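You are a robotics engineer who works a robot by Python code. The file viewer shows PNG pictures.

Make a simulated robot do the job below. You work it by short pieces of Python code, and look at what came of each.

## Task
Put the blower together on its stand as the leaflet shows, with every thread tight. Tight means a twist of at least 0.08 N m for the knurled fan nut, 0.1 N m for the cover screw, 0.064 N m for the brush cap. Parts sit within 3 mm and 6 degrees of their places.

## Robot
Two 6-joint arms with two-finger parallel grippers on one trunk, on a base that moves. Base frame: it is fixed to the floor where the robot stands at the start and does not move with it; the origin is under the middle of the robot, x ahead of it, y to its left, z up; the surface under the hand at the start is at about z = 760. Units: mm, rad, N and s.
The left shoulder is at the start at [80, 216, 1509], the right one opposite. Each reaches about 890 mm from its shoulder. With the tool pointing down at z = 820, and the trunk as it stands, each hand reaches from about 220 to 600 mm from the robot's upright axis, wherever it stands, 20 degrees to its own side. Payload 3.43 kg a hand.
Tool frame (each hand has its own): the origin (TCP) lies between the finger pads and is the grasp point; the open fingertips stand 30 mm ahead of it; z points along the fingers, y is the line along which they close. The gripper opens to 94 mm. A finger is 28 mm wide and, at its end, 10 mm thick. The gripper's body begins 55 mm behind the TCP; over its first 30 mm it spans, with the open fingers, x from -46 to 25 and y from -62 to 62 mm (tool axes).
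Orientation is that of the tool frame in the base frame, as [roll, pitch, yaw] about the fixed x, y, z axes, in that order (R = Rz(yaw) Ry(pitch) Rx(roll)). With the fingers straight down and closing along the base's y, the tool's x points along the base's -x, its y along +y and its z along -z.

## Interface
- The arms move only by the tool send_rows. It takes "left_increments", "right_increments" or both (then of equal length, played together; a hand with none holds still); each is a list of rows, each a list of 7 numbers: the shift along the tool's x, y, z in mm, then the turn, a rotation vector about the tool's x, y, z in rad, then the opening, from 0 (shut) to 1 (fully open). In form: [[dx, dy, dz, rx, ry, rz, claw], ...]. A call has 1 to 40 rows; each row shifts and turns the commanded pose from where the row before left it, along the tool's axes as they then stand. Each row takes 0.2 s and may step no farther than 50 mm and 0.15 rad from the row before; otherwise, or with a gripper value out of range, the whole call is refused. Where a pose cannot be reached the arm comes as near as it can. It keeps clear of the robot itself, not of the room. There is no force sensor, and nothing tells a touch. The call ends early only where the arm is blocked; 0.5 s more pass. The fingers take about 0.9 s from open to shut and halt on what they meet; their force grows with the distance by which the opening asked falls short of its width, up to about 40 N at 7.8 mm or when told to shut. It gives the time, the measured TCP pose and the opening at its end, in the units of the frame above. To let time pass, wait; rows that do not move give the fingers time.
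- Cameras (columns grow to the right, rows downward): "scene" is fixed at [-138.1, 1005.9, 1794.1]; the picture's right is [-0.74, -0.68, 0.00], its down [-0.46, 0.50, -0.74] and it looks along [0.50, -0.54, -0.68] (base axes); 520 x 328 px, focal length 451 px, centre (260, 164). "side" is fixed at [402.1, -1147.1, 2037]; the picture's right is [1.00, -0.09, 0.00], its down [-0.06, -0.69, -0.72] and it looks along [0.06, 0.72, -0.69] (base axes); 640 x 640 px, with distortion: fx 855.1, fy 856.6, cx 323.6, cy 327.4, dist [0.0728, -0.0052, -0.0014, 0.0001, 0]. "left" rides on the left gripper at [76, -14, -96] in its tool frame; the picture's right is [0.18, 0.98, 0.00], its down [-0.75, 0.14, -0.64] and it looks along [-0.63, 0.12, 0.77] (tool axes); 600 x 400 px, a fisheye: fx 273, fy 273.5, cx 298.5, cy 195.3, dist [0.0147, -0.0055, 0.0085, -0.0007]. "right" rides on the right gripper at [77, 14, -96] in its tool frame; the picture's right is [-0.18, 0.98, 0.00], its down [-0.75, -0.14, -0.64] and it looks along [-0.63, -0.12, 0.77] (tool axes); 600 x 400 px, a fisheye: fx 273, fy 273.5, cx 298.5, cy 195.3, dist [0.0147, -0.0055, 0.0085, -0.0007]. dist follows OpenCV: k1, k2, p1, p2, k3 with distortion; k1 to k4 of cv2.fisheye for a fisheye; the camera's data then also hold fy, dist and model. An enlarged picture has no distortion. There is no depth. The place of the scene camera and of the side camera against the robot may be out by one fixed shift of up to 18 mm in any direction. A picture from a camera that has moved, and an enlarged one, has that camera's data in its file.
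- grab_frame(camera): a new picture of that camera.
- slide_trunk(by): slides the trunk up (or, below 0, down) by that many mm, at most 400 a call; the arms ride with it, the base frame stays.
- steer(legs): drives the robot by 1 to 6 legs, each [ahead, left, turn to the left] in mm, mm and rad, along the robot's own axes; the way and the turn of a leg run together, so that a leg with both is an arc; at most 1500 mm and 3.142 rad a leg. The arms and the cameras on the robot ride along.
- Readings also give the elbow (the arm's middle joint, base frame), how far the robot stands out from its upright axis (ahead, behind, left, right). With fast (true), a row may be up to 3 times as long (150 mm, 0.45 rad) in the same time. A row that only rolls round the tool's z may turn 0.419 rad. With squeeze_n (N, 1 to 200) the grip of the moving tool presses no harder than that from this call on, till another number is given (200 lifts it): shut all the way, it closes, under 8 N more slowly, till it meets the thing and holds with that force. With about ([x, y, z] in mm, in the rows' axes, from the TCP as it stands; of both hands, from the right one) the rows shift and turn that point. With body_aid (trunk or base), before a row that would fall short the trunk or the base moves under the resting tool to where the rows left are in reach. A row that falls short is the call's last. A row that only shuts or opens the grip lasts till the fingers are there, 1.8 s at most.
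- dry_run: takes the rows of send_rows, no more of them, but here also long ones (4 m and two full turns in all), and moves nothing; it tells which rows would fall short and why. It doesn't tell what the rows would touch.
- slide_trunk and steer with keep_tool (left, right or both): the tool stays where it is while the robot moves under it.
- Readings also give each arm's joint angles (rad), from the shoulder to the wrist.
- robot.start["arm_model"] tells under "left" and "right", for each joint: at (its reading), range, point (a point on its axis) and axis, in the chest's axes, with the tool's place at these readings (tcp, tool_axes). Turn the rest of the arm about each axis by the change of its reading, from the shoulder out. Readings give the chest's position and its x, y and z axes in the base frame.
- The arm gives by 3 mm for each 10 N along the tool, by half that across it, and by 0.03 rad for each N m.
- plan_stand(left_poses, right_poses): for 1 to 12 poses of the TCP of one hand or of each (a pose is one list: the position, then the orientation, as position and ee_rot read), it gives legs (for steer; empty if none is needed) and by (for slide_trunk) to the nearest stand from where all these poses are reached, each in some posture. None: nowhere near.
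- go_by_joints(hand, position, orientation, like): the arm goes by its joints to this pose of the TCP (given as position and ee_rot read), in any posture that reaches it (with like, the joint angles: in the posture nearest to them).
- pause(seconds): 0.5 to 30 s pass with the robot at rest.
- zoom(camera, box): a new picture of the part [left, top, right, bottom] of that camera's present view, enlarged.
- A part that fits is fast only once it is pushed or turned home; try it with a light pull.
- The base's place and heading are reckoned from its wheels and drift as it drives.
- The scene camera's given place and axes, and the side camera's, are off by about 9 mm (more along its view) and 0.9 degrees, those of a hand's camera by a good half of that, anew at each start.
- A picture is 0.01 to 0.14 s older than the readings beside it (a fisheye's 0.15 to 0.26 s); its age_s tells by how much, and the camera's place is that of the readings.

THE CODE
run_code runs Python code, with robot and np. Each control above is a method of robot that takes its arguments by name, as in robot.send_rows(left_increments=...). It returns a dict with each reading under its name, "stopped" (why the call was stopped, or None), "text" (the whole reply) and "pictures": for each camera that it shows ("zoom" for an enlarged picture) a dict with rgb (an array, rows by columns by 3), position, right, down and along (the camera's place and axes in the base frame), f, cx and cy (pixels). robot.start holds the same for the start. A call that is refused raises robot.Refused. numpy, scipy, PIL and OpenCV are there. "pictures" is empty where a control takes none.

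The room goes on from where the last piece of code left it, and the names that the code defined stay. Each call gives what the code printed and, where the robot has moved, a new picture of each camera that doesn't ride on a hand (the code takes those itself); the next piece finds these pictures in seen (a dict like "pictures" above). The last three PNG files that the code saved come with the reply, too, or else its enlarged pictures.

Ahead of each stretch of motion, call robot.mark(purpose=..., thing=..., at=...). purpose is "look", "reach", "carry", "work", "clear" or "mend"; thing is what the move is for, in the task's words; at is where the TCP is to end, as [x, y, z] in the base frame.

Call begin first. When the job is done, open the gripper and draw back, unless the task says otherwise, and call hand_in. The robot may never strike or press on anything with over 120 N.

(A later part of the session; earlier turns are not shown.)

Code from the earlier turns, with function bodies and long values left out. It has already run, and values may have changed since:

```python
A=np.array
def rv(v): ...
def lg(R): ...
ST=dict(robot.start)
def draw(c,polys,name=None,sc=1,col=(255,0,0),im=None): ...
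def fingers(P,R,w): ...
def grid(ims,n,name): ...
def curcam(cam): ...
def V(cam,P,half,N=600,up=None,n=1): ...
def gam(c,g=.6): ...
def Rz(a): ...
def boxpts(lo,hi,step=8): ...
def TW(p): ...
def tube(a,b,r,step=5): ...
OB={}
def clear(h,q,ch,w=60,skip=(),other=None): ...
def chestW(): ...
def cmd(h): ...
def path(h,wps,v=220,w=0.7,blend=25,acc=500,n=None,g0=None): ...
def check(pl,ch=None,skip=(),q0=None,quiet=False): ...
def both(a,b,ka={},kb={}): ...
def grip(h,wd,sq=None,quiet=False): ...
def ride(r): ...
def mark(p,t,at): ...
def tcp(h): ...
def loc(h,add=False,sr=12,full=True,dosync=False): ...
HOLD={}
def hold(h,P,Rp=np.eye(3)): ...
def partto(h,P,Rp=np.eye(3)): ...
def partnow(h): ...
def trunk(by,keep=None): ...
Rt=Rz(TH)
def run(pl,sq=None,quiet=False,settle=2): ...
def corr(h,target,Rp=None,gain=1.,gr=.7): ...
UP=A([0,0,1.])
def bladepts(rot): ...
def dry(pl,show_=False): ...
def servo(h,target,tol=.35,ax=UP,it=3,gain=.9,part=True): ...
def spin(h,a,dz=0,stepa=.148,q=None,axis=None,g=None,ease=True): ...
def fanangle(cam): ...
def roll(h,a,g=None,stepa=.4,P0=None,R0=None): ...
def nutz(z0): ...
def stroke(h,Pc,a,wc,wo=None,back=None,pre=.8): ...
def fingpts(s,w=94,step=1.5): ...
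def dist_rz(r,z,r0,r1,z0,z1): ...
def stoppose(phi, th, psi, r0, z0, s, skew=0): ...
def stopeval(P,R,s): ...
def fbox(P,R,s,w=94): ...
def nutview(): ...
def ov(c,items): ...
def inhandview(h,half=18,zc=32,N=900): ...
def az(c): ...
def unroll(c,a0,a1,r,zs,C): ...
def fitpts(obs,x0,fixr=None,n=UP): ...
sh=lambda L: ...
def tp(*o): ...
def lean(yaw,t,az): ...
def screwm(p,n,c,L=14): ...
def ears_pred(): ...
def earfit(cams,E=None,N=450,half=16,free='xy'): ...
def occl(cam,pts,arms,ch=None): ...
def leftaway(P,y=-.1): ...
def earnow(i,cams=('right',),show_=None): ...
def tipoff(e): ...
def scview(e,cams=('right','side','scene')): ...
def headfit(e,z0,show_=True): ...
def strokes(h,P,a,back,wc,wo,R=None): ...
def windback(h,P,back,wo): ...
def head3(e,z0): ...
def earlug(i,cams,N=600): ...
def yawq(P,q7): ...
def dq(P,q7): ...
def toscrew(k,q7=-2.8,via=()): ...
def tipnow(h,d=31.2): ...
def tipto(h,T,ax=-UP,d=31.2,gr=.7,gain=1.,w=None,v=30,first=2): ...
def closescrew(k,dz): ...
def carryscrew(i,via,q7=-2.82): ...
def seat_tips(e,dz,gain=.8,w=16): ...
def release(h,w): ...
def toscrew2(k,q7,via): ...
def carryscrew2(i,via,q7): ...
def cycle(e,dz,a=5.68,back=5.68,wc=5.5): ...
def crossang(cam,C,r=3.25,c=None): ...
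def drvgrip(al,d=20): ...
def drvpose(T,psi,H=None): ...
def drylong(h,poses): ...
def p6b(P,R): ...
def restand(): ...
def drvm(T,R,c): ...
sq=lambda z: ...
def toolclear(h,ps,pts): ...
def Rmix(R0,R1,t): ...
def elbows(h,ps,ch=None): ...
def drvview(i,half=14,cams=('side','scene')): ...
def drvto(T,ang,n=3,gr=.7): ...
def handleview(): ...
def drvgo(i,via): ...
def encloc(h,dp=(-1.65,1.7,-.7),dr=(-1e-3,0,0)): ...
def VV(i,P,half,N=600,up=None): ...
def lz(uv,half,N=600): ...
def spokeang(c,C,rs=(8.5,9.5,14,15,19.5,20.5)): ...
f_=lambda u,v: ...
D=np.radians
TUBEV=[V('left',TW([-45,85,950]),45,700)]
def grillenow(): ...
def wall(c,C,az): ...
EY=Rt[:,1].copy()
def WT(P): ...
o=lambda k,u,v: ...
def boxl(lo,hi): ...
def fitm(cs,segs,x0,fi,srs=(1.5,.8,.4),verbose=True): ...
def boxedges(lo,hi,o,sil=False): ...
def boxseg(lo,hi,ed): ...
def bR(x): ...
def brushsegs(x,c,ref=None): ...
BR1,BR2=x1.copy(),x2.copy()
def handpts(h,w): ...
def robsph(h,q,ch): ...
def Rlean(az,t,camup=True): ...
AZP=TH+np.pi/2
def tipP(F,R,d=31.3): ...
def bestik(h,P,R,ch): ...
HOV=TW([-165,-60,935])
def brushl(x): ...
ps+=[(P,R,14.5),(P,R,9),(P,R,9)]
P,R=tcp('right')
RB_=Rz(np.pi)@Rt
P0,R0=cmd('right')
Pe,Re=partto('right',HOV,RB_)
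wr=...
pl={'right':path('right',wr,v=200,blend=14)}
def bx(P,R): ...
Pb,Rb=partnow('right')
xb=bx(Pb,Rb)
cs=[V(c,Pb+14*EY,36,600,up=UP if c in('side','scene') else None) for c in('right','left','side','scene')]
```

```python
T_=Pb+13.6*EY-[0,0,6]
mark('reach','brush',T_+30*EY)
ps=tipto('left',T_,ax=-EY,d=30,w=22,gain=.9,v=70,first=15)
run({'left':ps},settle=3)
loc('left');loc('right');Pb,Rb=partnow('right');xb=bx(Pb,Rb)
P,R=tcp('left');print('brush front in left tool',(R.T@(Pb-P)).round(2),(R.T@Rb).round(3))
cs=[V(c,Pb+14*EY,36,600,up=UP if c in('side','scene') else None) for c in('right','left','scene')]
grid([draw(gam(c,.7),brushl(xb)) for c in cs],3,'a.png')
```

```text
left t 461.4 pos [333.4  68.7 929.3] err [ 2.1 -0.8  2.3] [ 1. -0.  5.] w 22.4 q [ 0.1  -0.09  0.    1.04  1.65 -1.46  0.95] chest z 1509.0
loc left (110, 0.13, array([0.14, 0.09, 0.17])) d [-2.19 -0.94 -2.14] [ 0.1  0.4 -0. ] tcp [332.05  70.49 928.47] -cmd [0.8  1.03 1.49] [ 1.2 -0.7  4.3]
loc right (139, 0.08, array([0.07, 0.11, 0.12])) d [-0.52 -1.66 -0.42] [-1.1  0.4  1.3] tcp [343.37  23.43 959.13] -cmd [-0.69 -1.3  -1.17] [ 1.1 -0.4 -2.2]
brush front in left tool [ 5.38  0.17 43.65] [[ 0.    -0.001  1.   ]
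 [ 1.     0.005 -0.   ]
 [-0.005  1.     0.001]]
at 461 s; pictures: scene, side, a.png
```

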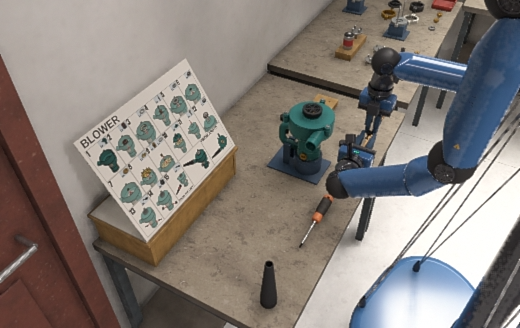

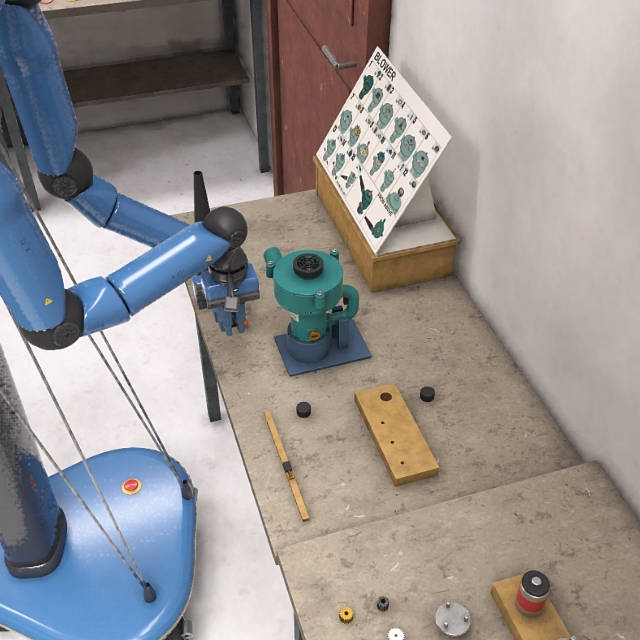

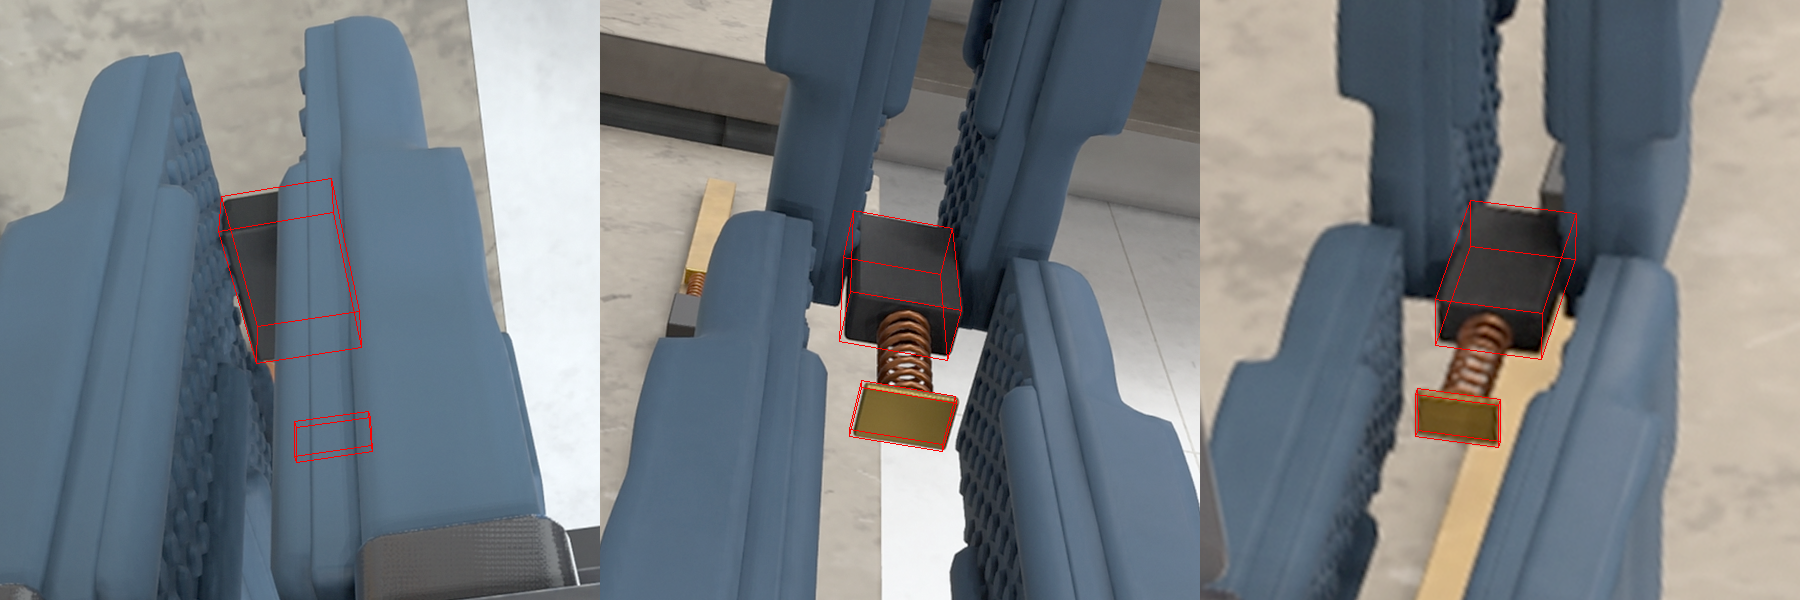

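```python
P,R=cmd('left');run({'left':[(P,R,15),(P,R,8.5),(P,R,8.5)]},settle=1)
assert 11.5<ST['left_grip_width']<13.5
grip('right',26)
loc('left');loc('right')
hold('left',Pb,Rb)
cs=[V(c,Pb+14*EY,36,600,up=UP if c in('side','scene') else None) for c in('right','left','scene')]
grid([draw(gam(c,.7),brushl(xb)) for c in cs],3,'a.png')
```

```text
left t 463.3 pos [333.4  68.6 929.5] err [ 2.1 -0.9  2.5] [ 2. -1.  4.] w 12.3 q [ 0.1  -0.09  0.    1.04  1.65 -1.46  0.95] chest z 1509.0
right t 464.5 pos [345.1  22.3 959.4] err [ 1.  -2.4 -0.9] [ 1. -2. -4.] w 26.2 q [-0.61  0.03  0.    1.71  0.01 -1.74 -1.2 ] chest z 1509.0
loc left (112, 0.11, array([0.11, 0.08, 0.15])) d [-2.63  0.54 -1.21] [0.5 1.  0.2] tcp [332.21  70.53 928.39] -cmd [0.96 1.08 1.41] [-1.4 -0.5  3.3]
loc right (136, 0.09, array([0.06, 0.11, 0.12])) d [-0.58 -1.55 -0.5 ] [-1.2 -0.3  1.3] tcp [343.61  23.62 959.43] -cmd [-0.46 -1.11 -0.86] [-0.4 -1.6 -2.8]
hold left [ 5.35  0.3  43.67] [1.    0.001 0.003]
at 465 s; pictures: scene, side, a.png
```

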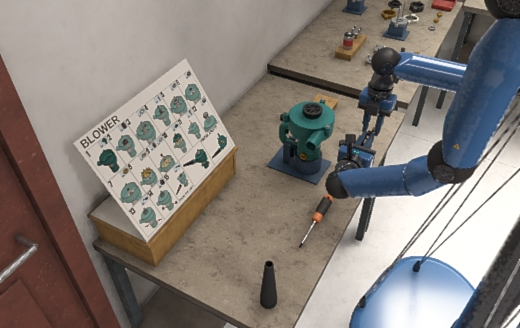

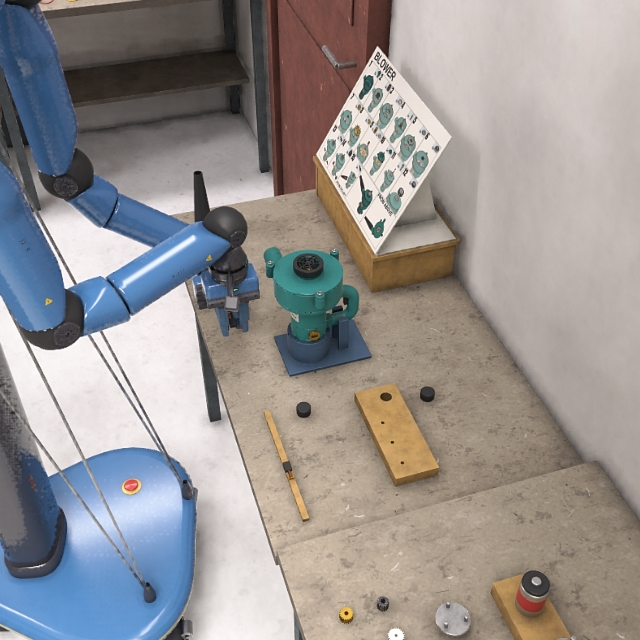

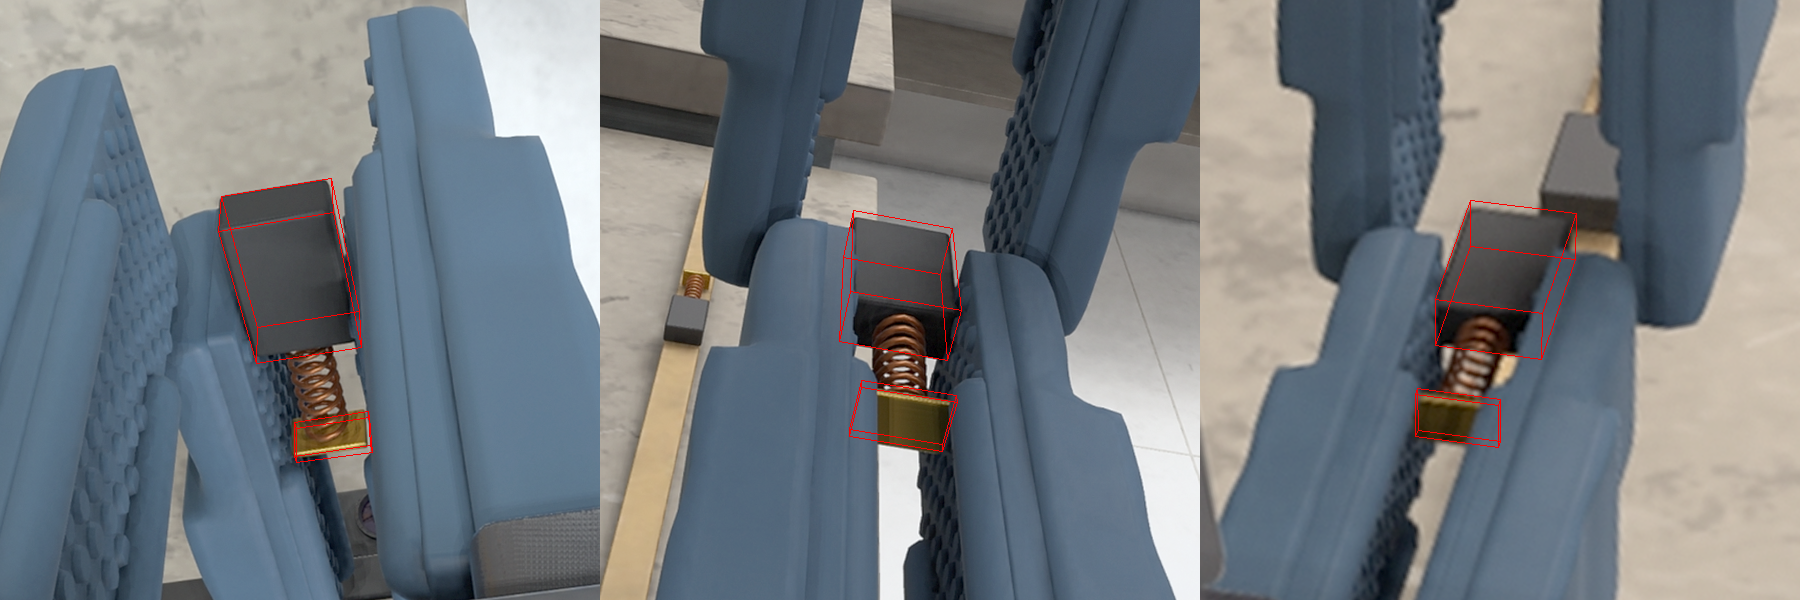

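```python
def bsegs_sel(sel):
    def f(x,c,ref=None):
        R=bR(x);w,t,L,pw,L2=x[6:11];W=w/2;T=t/2;p=pw/2
        E=dict(ft=([-W,0,T],[W,0,T]),fb=([-W,0,-T],[W,0,-T]),lt=([-W,0,T],[-W,-12,T]),rt=([W,0,T],[W,-12,T]),lb=([-W,0,-T],[-W,-12,-T]),rb=([W,0,-T],[W,-12,-T]),
               pt=([-p,-L2,T],[p,-L2,T]),pb=([-p,-L2,-T],[p,-L2,-T]),ptf=([-p,-L2+1.3,T],[p,-L2+1.3,T]),pbf=([-p,-L2+1.3,-T],[p,-L2+1.3,-T]),
               pl=([-p,-L2,-T],[-p,-L2,T]),pr=([p,-L2,-T],[p,-L2,T]),fl=([-W,0,-T],[-W,0,T]),fr=([W,0,-T],[W,0,T]))
        return [(x[:3]+R@A(E[k][0]),x[:3]+R@A(E[k][1])) for k in sel[c['cam']]]
    return f
sel={'right':['fb','lt','rt','pt','pbf','pl','pr'],'left':['ft','lt','rt','pb','ptf'],'scene':['ft','pb','ptf']}
xx=fitm(cs,bsegs_sel(sel),xb,[0,1,2,3,4],srs=(1,.6,.4))
print((xx[:3]-xb[:3]).round(2),(Rt.T@bR(xx)).round(3))
grid([draw(gam(c,.7),[A(s) for s in bsegs_sel(sel)(xx,c)]) for c in cs],3,'a.png')
P,R=tcp('left');print((R.T@(xx[:3]-P)).round(2),(R.T@bR(xx)).round(3))
```

```text
fit [342.331  27.842 933.457  -0.026   0.006   3.139  12.819   5.948  19.843   9.516  38.114] res 0.084 inl 141 / 168
[ 0.08 -0.2  -0.38] [[-1.    -0.002 -0.015]
 [ 0.002 -1.     0.008]
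 [-0.015  0.007  1.   ]]
[ 4.97  0.27 43.88] [[-0.015  0.005  1.   ]
 [ 1.     0.004  0.015]
 [-0.004  1.    -0.005]]
at 465 s; pictures: a.png
```

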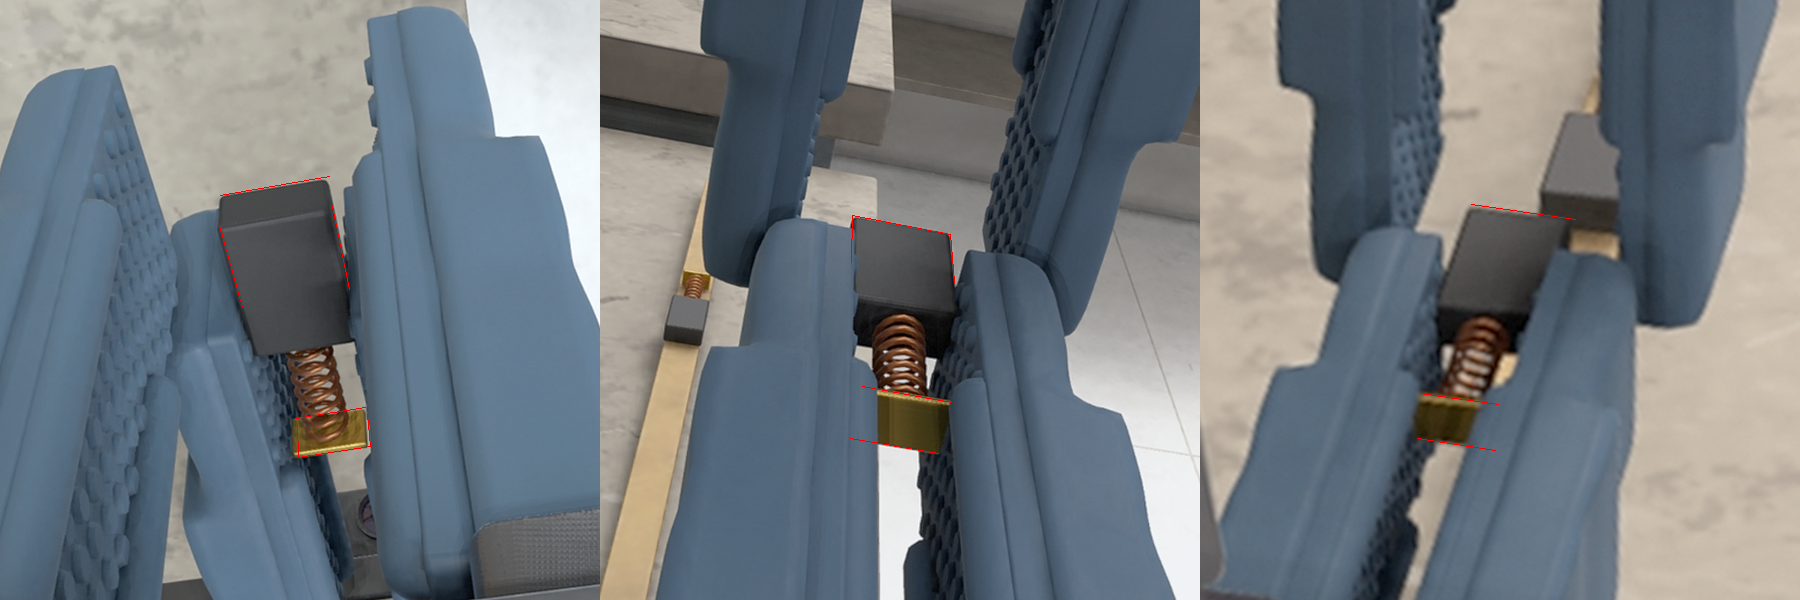

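```python
Qb=rv([0,.004,0])@A([[0,0,1],[1,0,0],[0,1,0.]]);print(Qb.round(3))
HOLD['left']=(A([5.0,.2,43.8]),Qb)
OB['brush1']=TW(boxpts([-136.5,-313,767],[-123.5,-275,774],3))
RIDE=A([150,0,-74.])
Pl,Rl=partto('left',TW([0,42+52,852]),RB_)
R52=Rlean(AZP,D(52));Pr=tipP(TW([-130,-283,779+48]),R52)
P0,R0=cmd('left');P1,R1=cmd('right')
wl=[(P0+40*EY,None,None),(Pl-RIDE,Rl,None)]
Pe=Pr-RIDE
wr=[(P1-40*EY,None,None),(P1+(Pe-P1)*.5,Rz(D(-75))@R1,None),(P1+(Pe-P1)*.85,Rlean(AZP+D(30),D(18)),None),(Pe,R52,24)]
pl=both(wl,wr,dict(v=200,blend=14),dict(v=220,blend=18))
qs,_=check(pl);print(elbows('right',pl['right'])[-3:],elbows('left',pl['left'])[-3:]);print(dry(pl)['text'][:300])
c0=chestW()
for f_,z_ in[(0,0),(.33,0),(.66,0),(1,0),(1,.5),(1,1)]:
    ch=(c0[0]+RIDE*[f_,0,z_],c0[1])
    print(f_,z_,[{k:round(v) for k,v in clear(h,qs[h],ch,20).items() if v<50} for h in('left','right')])
```

```text
[[ 0.     0.004  1.   ]
 [ 1.     0.     0.   ]
 [ 0.     1.    -0.004]]
left rows 28 ikerr (0.0, 27) margin (0.03, 5) dq 0.04 q [ 0.79  0.14  0.    0.73  1.19 -1.98  0.79] {'housing': (29, 0), 'nozzle': (49, 26), 'other': (11, 0)}
right rows 28 ikerr (1.0, 27) margin (0.0, 5) dq 0.12 q [ 0.56 -0.04  0.    1.41  0.66 -2.01  0.87] {'other': (11, 0)}
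[(93, -222, -363), (98, -225, -363), (99, -226, -363)] [(139, 276, -353), (140, 277, -353), (140, 278, -353)]
every row is in reach
0 0 [{'nozzle': 49}, {}]
0.33 0 [{'housing': 35}, {}]
0.66 0 [{'housing': 19}, {}]
1 0 [{'housing': 14}, {}]
1 0.5 [{'housing': 41}, {}]
1 1 [{'table_arm': 46, 'table': 42}, {'bar': 49, 'brush1': 42}]
at 465 s; pictures: scene, side
```

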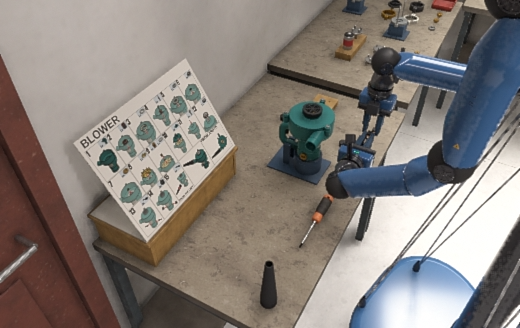

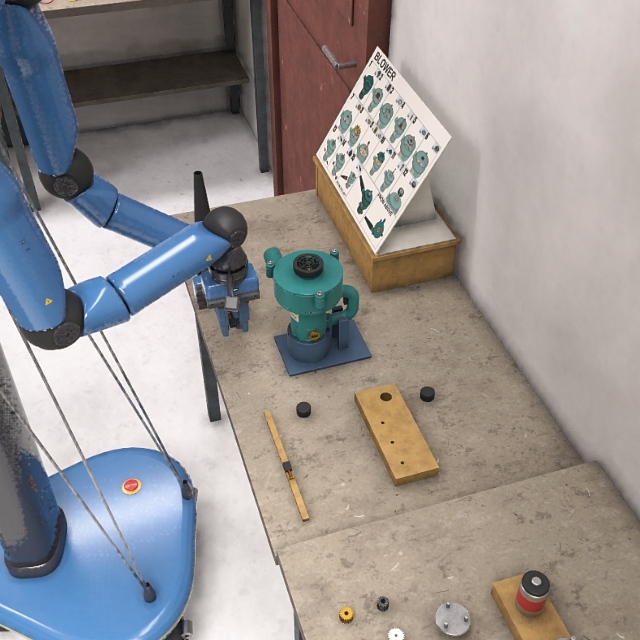

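```python
Pt=TW([-45,95,950])
tv=[VV(1,Pt,36,600,up=UP),V('side',Pt,36,600,up=UP),V('scene',Pt,36,600,up=UP),TUBEV[0],VV(18,Pt,36,600,up=UP),VV(27,Pt,36,600,up=UP)]
grid([gam(c,.7)['rgb'][:600,:600] for c in tv],3,'a.png')
```

```text
at 465 s; pictures: a.png
```

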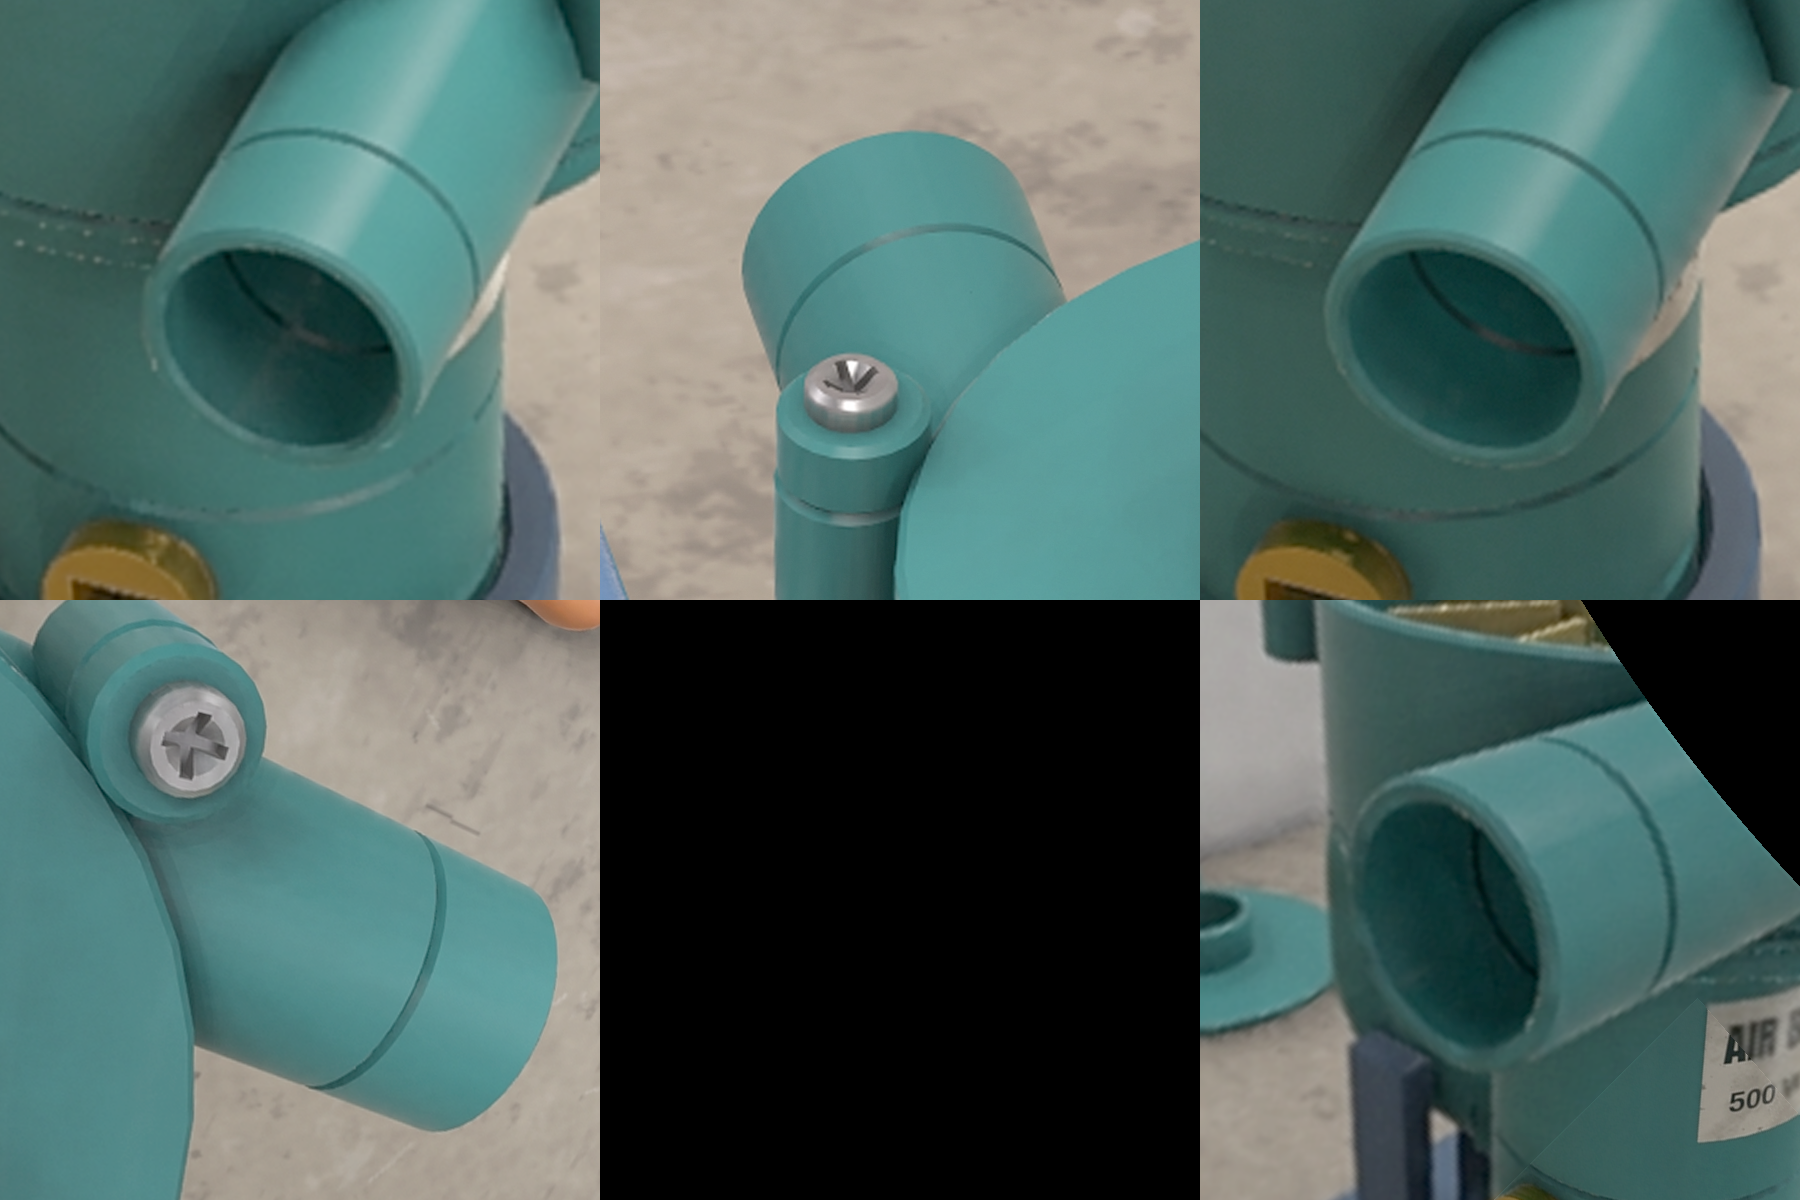

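```python
o_=[(tv[1],[(142,275),(165,203),(230,152),(310,131),(380,148),(420,185)]),(tv[3],[(520,287),(552,325),(553,390),(520,470),(445,530)]),
    (tv[2],[(126,310),(150,255),(230,229),(330,255),(400,340),(400,420),(310,467),(200,430),(140,360)])]
xt=fitpts(o_,np.r_[TW([-45,100,948]),18],n=EY);print(WT(xt[:3]).round(2))
o_=[(tv[1],[(178,350),(215,285),(290,238),(360,228),(430,250)]),(tv[3],[(420,235),(442,290),(425,380),(380,450),(320,487)]),
    (tv[2],[(215,152),(280,131),(360,152),(430,205),(463,280)])]
xg=fitpts(o_,np.r_[TW([-45,80,948]),18],n=EY);print(WT(xg[:3]).round(2))
TUBE=xt[:3].copy();tt=WT(TUBE)
OB['housing']=np.vstack([OB['housing'],tube(TUBE,TUBE-60*EY,18,3)])
```

```text
[421.43 217.68 950.04  17.9 ] rms 0.284
[-44.37 104.6  950.04]
[425.7  199.36 949.95  17.91] rms 0.241
[-44.53  85.8  949.95]
at 465 s; pictures: none, as the robot has not moved
```

```python
RIDE=A([150,0,-70.])
Pl,Rl=partto('left',TW([0,42+50,841]),RB_)
R52=Rlean(AZP,D(48));Pr=tipP(TW([-130,-283,779+36]),R52)
wl=[(P0+40*EY,None,None),(Pl-RIDE,Rl,None)]
Pe=Pr-RIDE
wr=[(P1-40*EY,None,None),(P1+(Pe-P1)*.5,Rz(D(-75))@R1,None),(P1+(Pe-P1)*.85,Rlean(AZP+D(30),D(18)),None),(Pe,R52,24)]
pl=both(wl,wr,dict(v=200,blend=14),dict(v=220,blend=18))
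qs,e_=check(pl);dr=dry(pl)['text'][:300];print(dr)
c0=chestW()
for f_,z_ in[(0,0),(.33,0),(.66,0),(1,0),(1,.5),(1,1)]:
    ch=(c0[0]+RIDE*[f_,0,z_],c0[1])
    print(f_,z_,[{k:round(v) for k,v in clear(h,qs[h],ch,20).items() if v<50} for h in('left','right')])
print([(p.round(1),round(g)) for p,r,g in pl['left'][:4]],[(p.round(1),round(g)) for p,r,g in pl['right'][:3]])
if e_<.1 and 'every row' in dr:
    mark('carry','brush',Pl)
    run(pl,settle=2)
```

```text
left rows 28 ikerr (0.0, 27) margin (0.07, 5) dq 0.04 q [ 0.78  0.21  0.    0.54  1.15 -1.93  0.68] {'housing': (29, 0), 'nozzle': (51, 26), 'other': (11, 0)}
right rows 28 ikerr (0.0, 27) margin (0.06, 5) dq 0.12 q [ 0.53 -0.06  0.    1.42  0.61 -1.94  0.86] {'other': (11, 0)}
every row is in reach
0 0 [{}, {}]
0.33 0 [{'housing': 36}, {}]
0.66 0 [{'housing': 17}, {}]
1 0 [{'housing': 21}, {}]
1 0.5 [{}, {}]
1 1 [{'table_arm': 35, 'table': 31}, {'bar': 38, 'brush1': 31, 'table': 46}]
[(array([331.1,  70. , 927. ]), 8), (array([330.7,  71.8, 927. ]), 8), (array([330. ,  74.6, 927. ]), 8), (array([329. ,  78.6, 927. ]), 8)] [(array([346.3,  15.5, 960.3]), 26), (array([351.8,  -9.3, 960. ]), 26), (array([349.6, -21.5, 957.6]), 26)]
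left t 470.8 pos [309.1 257.2 910. ] err [ 1.7 -1.3  3.8] [1. 4. 1.] w 12.2 q [ 0.77  0.18  0.    0.63  1.18 -1.94  0.74] chest z 1509.0
right t 470.8 pos [ 286.8 -201.6  903.2] err [ 1.9  0.2 -2.7] [ 1. -2. -4.] w 24.0 q [ 0.53 -0.05  0.    1.41  0.61 -1.94  0.86] chest z 1509.0
at 471 s; pictures: scene, side
```

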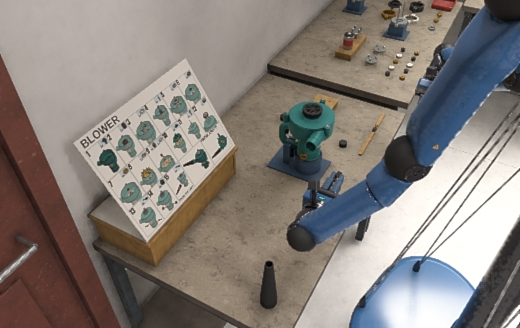

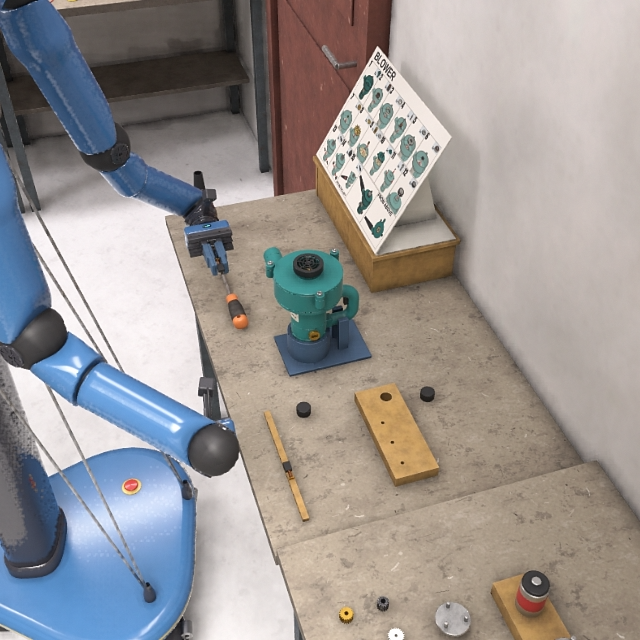

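```python
r=robot.steer(legs=[[150,0,0]]);print(r['stopped'],r['robot x, y, heading']);ride(r)
assert not r['stopped']
trunk(-72)
restand()
Pb,Rb=partnow('left');print(WT(Pb).round(2),(Rt.T@Rb).round(3))
l=curcam('left');r_=curcam('right');grid([l,r_],2,'a.png')
```

```text
None [109.7, 23.6, 0.009]
left t 474.7 pos [455.3 256.9 838.4] err [ 0.4  0.3 -0.1] [ 1. -0.  4.] w 12.2 q [ 0.77  0.18  0.    0.64  1.18 -1.94  0.74] chest z 1435.3
right t 474.7 pos [ 432.4 -202.3  833.8] err [-1.6 -1.   0. ] [ 0. -1. -2.] w 24.0 q [ 0.53 -0.05  0.    1.42  0.61 -1.94  0.86] chest z 1435.3
loc left (284, 0.12, array([0.03, 0.03, 0.02])) d [ 1.02  3.13 -2.77] [ 2.3  1.1 -3.8] tcp [456.82 259.96 836.48] -cmd [ 1.93  3.31 -2.02] [ 1.8  0.9 -0.8]
loc right (125, 0.09, array([0.05, 0.04, 0.05])) d [2.8  0.74 0.93] [ 0.7 -1.7 -1. ] tcp [ 435.02 -201.    831.58] -cmd [ 1.03  0.31 -2.22] [ 2.  -2.8 -3.1]
stand [ 3.838  2.355 -3.698]
loc left (68, 0.13, array([0.09, 0.07, 0.05])) d [-1.78  0.93 -2.73] [ 3.2  0.1 -1.1] tcp [456.54 259.91 836.52] -cmd [-0.88  1.12 -1.98] [ 2.7 -0.1  1.9]
loc right (128, 0.08, array([0.05, 0.04, 0.06])) d [ 1.16 -1.44  0.96] [ 0.5 -1.7  0.9] tcp [ 435.02 -201.    831.61] -cmd [-0.61 -1.86 -2.19] [ 1.9 -2.8 -1.1]
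stand [ 3.654  2.352 -3.268]
loc left (75, 0.13, array([0.09, 0.06, 0.05])) d [-1.53  0.96 -2.73] [ 3.3  0.2 -1.7] tcp [456.55 259.91 836.52] -cmd [-0.63  1.15 -1.98] [ 2.7 -0.1  1.3]
loc right (133, 0.08, array([0.05, 0.04, 0.06])) d [ 1.22 -1.42  0.95] [ 0.6 -1.7  0.5] tcp [ 435.04 -201.01  831.59] -cmd [-0.55 -1.84 -2.21] [ 2.  -2.7 -1.5]
[ -0.33  93.54 841.02] [[-1.     0.004 -0.001]
 [-0.004 -1.    -0.007]
 [-0.001 -0.007  1.   ]]
at 475 s; pictures: scene, side, a.png
```

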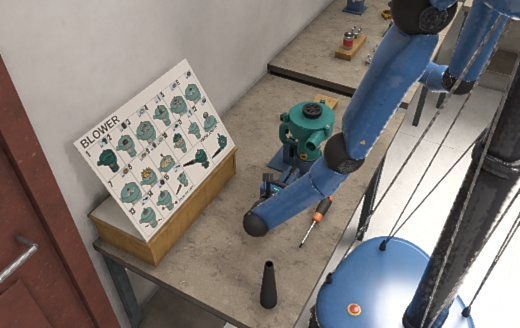

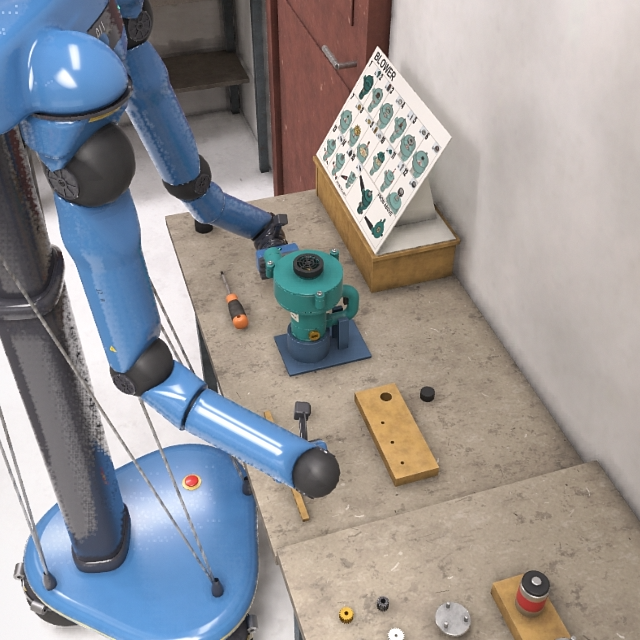

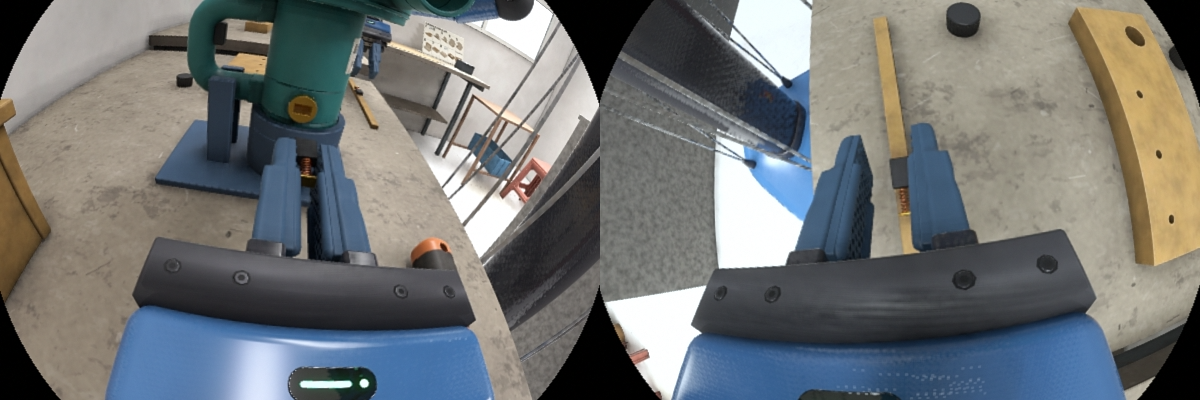

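```python
def holdsegs(s,rect='tblr',arc=(0,360)):
    def f(x,c,ref=None):
        R=rv(x[3:6])@Rt;o=[];w,t=6.9,3.9
        E=dict(t=([-w,0,t],[w,0,t]),b=([-w,0,-t],[w,0,-t]),l=([-w,0,-t],[-w,0,t]),r=([w,0,-t],[w,0,t]))
        for k in rect: o.append((x[:3]+R@A(E[k][0]),x[:3]+R@A(E[k][1])))
        a=np.radians(np.arange(arc[0],arc[1]+1,15.));p=np.c_[11.03*np.cos(a),0*a,11.03*np.sin(a)]*1.006@R.T+x[:3]
        return o+list(zip(p[:-1],p[1:]))
    return f
HP={1:TW([.25,41.9,840.8]),-1:TW([-.11,-42,840.7])}
cs=[V('left',HP[1],20,600,up=UP),V('scene',HP[1],20,600,up=UP),V('side',HP[-1],20,600,up=UP)]
xa=fitm(cs[:1],holdsegs(1),np.r_[HP[1],0,0,0],[0,1,2],srs=(1.5,.8,.4));print(WT(xa[:3]).round(2))
xs=fitm(cs[2:],holdsegs(-1),np.r_[HP[-1],0,0,0],[0,1],srs=(1.5,.8,.4));print(WT(xs[:3]).round(2))
xa2=fitm(cs[:1],holdsegs(1),np.r_[HP[1],0,0,0],[0,1],srs=(1.5,.8,.4));print(WT(xa2[:3]).round(2))
grid([draw(gam(cs[0],.7),[A(s) for s in holdsegs(1)(xa,None)]),gam(cs[1]),draw(gam(cs[2],.7),[A(s) for s in holdsegs(-1)(xs,None)])],3,'a.png')
```

```text
fit [480.118 167.084 840.659   0.      0.      0.   ] res 0.021 inl 125 / 126
[  0.76  41.62 840.66]
fit [498.854  86.062 840.7     0.      0.      0.   ] res 0.069 inl 104 / 124
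[ -0.09 -41.53 840.7 ]
fit [480.068 167.419 840.8     0.      0.      0.   ] res 0.025 inl 125 / 126
[  0.79  41.96 840.8 ]
at 475 s; pictures: a.png
```

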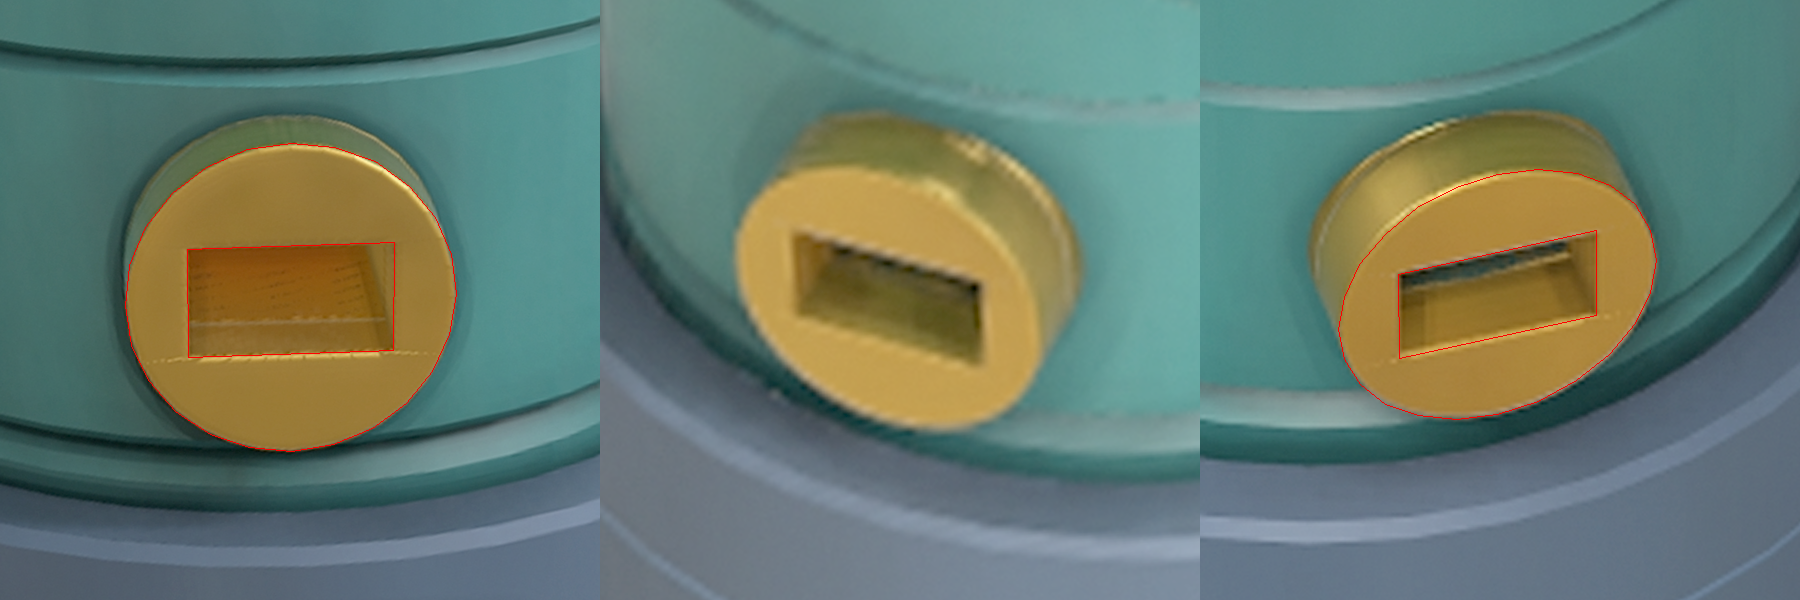

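```python
HP={1:TW([.78,42.1,840.8]),-1:TW([-.09,-41.6,840.7])}
RH=Rz(-.0104)@Rt;EYH=RH[:,1].copy();EXH=RH[:,0].copy();RBL=Rz(np.pi)@RH
R63=Rlean(AZP,D(63));F2=TW([-130.0,-285.4,778.0])
Pl,Rl=corr('left',HP[1]+3.5*EYH,RBL)
wl=[(Pl+25*EYH,Rl,None),(Pl,None,None)]
wr=[(tipP(F2+[0,0,10],R63,30),R63,24)]
pl=both(wl,wr,dict(v=90,blend=5),dict(v=120))
check(pl,skip=('grille',));print(dry(pl)['text'][:200])
mark('carry','brush',Pl-12*EYH)
run(pl,settle=3)
def insview(h,s,name='a.png',fixed=None):
    loc(h);Pb,Rb=partnow(h);xb=bx(Pb,Rb)
    c=V(h,HP[s]+4*s*EYH,20,800,up=UP);cs=[c,V(fixed or('scene' if s>0 else 'side'),HP[s]+4*s*EYH,24,800,up=UP)]
    d=RH.T@(Pb-HP[s]);print('brush front - slot (across, along, up)',d.round(2),'axis',(RH.T@Rb[:,1]).round(3),'roll',Rb[2,0].round(3))
    hs=[A(q) for q in holdsegs(s)(np.r_[HP[s],0,0,-.0104],None)]
    grid([draw(gam(c,.7),hs+brushl(xb)) for c in cs],2,name);return cs
cs=insview('left',1)
loc('right');P,R=tcp('right');print('tip',WT(P+R[:,2]*30).round(2))
c=V('right',BR1[:3]-14*EY,32,900);xx=fitm([c],brushsegs,BR1,[0,1,5]);print(WT(xx[:3]).round(2))
draw(gam(c,.7),brushl(BR1)+fingers(P,R,ST['right_grip_width']),'b.png')
```

```text
left rows 4 ikerr (0.0, 3) margin (0.11, 5) dq 0.05 q [ 0.62  0.12  0.    0.71  1.29 -1.86  0.78] {'housing': (18, 3), 'driver': (52, 0), 'table_arm': (35, 1), 'table': (31, 0)}
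right rows 4 ikerr (0.0, 3) margin (0.06, 5) dq 0.2 q [ 0.61  0.14  0.    0.91  0.69 -1.94  0.67] {'next': (32, 3), 'bar': (10, 3), 'brush1': (5, 3), 'table': (16, 3)}
every row is in reach
left t 476.9 pos [471.7 214.3 836.5] err [2.4 0.7 0.4] [5. 1. 1.] w 12.2 q [ 0.62  0.11  0.    0.73  1.29 -1.85  0.79] chest z 1435.3
right t 476.9 pos [ 436.6 -206.4  802.4] err [0.3 1.1 0.8] [-4.  1.  0.] w 24.0 q [ 0.61  0.14  0.    0.93  0.69 -1.94  0.68] chest z 1435.3
loc left (72, 0.13, array([0.08, 0.04, 0.04])) d [-3.6  -1.24 -1.93] [-1.3  0.8  1.4] tcp [469.39 214.44 835.75] -cmd [ 0.01  0.77 -0.32] [1.5 1.4 2.6]
brush front - slot (across, along, up) [ 0.3   4.24 -0.4 ] axis [ 0.007 -1.    -0.004] roll 0.001
loc right (169, 0.08, array([0.03, 0.03, 0.04])) d [ 0.43 -2.33 -0.34] [ 1.8 -0.4  2.1] tcp [ 436.43 -207.25  802.43] -cmd [0.16 0.26 0.81] [-0.6  0.4  1. ]
tip [-129.82 -285.2   788.79]
fit [ 427.486 -171.403  770.518    0.       0.       0.004   12.819    5.948   19.843    9.516   38.114] res 0.056 inl 99 / 121
[-130.04 -274.97  770.52]
at 477 s; pictures: scene, side, a.png, b.png
```

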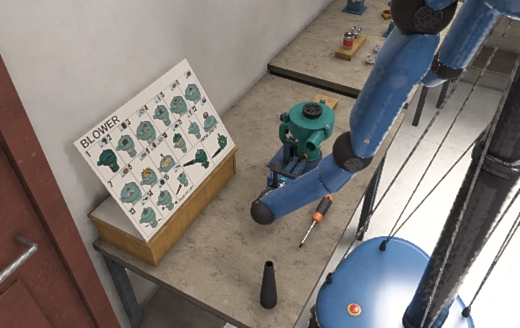

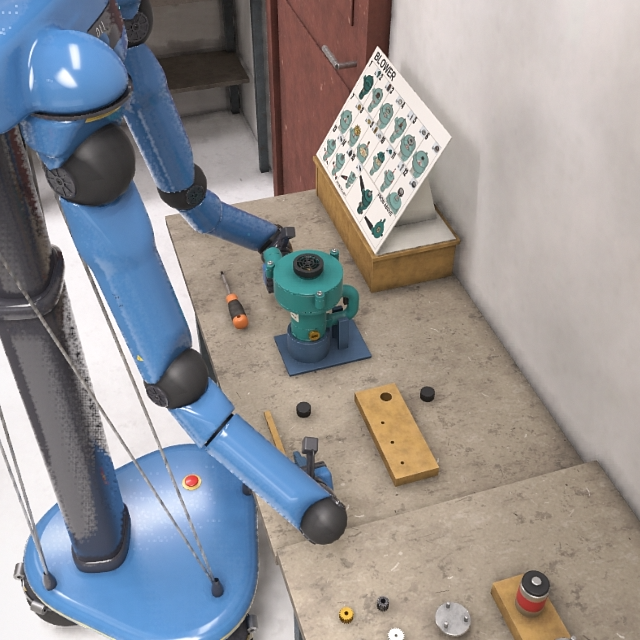

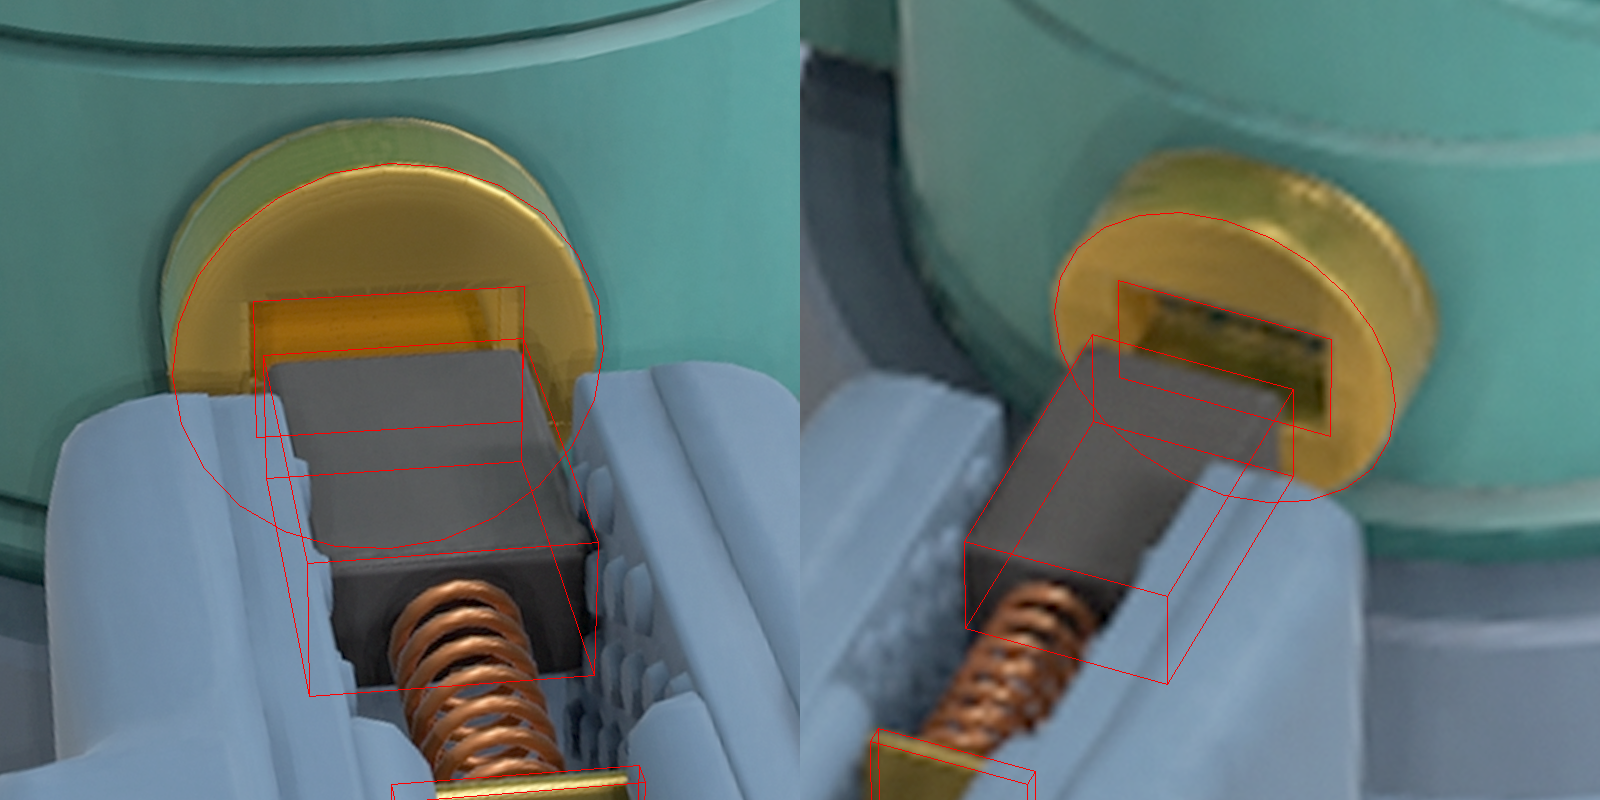

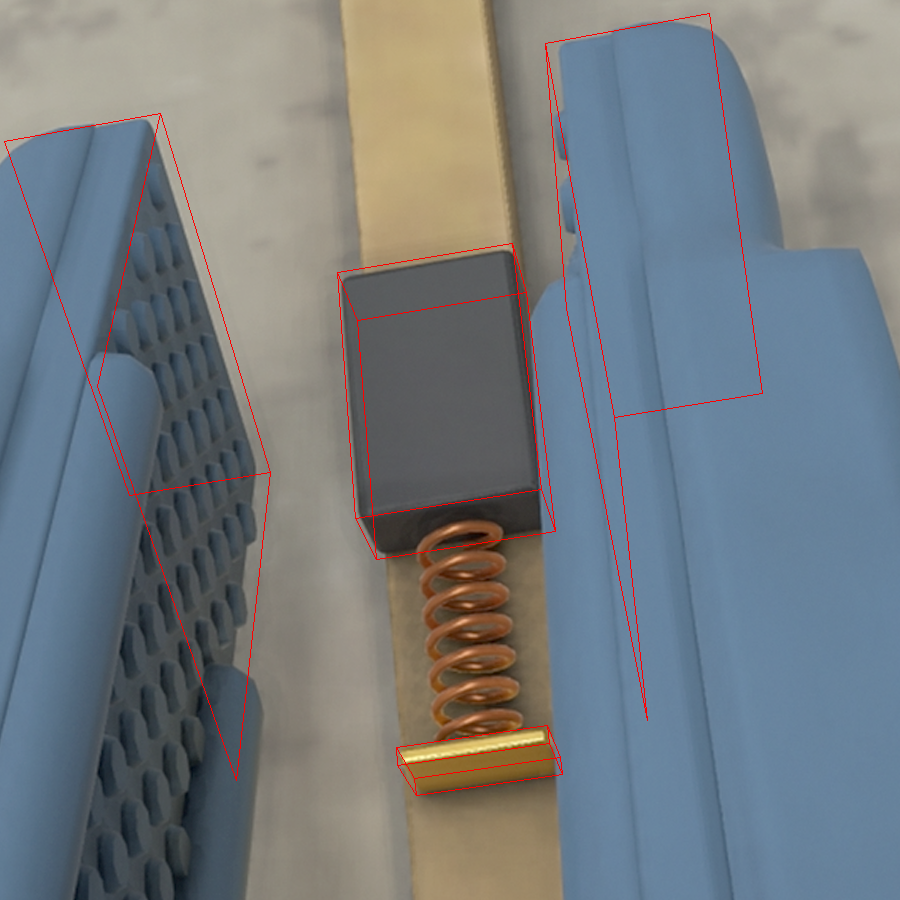

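```python
def insto(h,s,depth,off=(0,0),first=1.,v=20,Rp=None,gr=.7):
    P1,R1=corr(h,HP[s]-s*depth*EYH+off[0]*EXH+[0,0,off[1]],Rp,gr=gr);P0=cmd(h)[0];da=((P1-P0)@EYH)*EYH;L=np.linalg.norm(da)
    return path(h,[(P1-da+da/L*min(first,L),R1,None),(P1,None,None)],v=v,blend=.5)
a=insto('left',1,3.2,off=(.2,0),Rp=RBL,gr=.5,v=14)
b=tipto('right',F2,ax=R63[:,2],d=30,w=21,v=30,first=10)
P,R,_=b[-1];b+=[(P,R,14.5),(P,R,8.7),(P,R,8.7)]
print(len(a),len(b),[WT(p+30*r[:,2]).round(1) for p,r,g in b[:4]])
```

```text
3 6 [array([-130.1, -285.5,  784.7]), array([-130.1, -285.5,  780.5]), array([-130.2, -285.6,  777.2]), array([-130.2, -285.6,  777.2])]
at 477 s; pictures: none, as the robot has not moved
```

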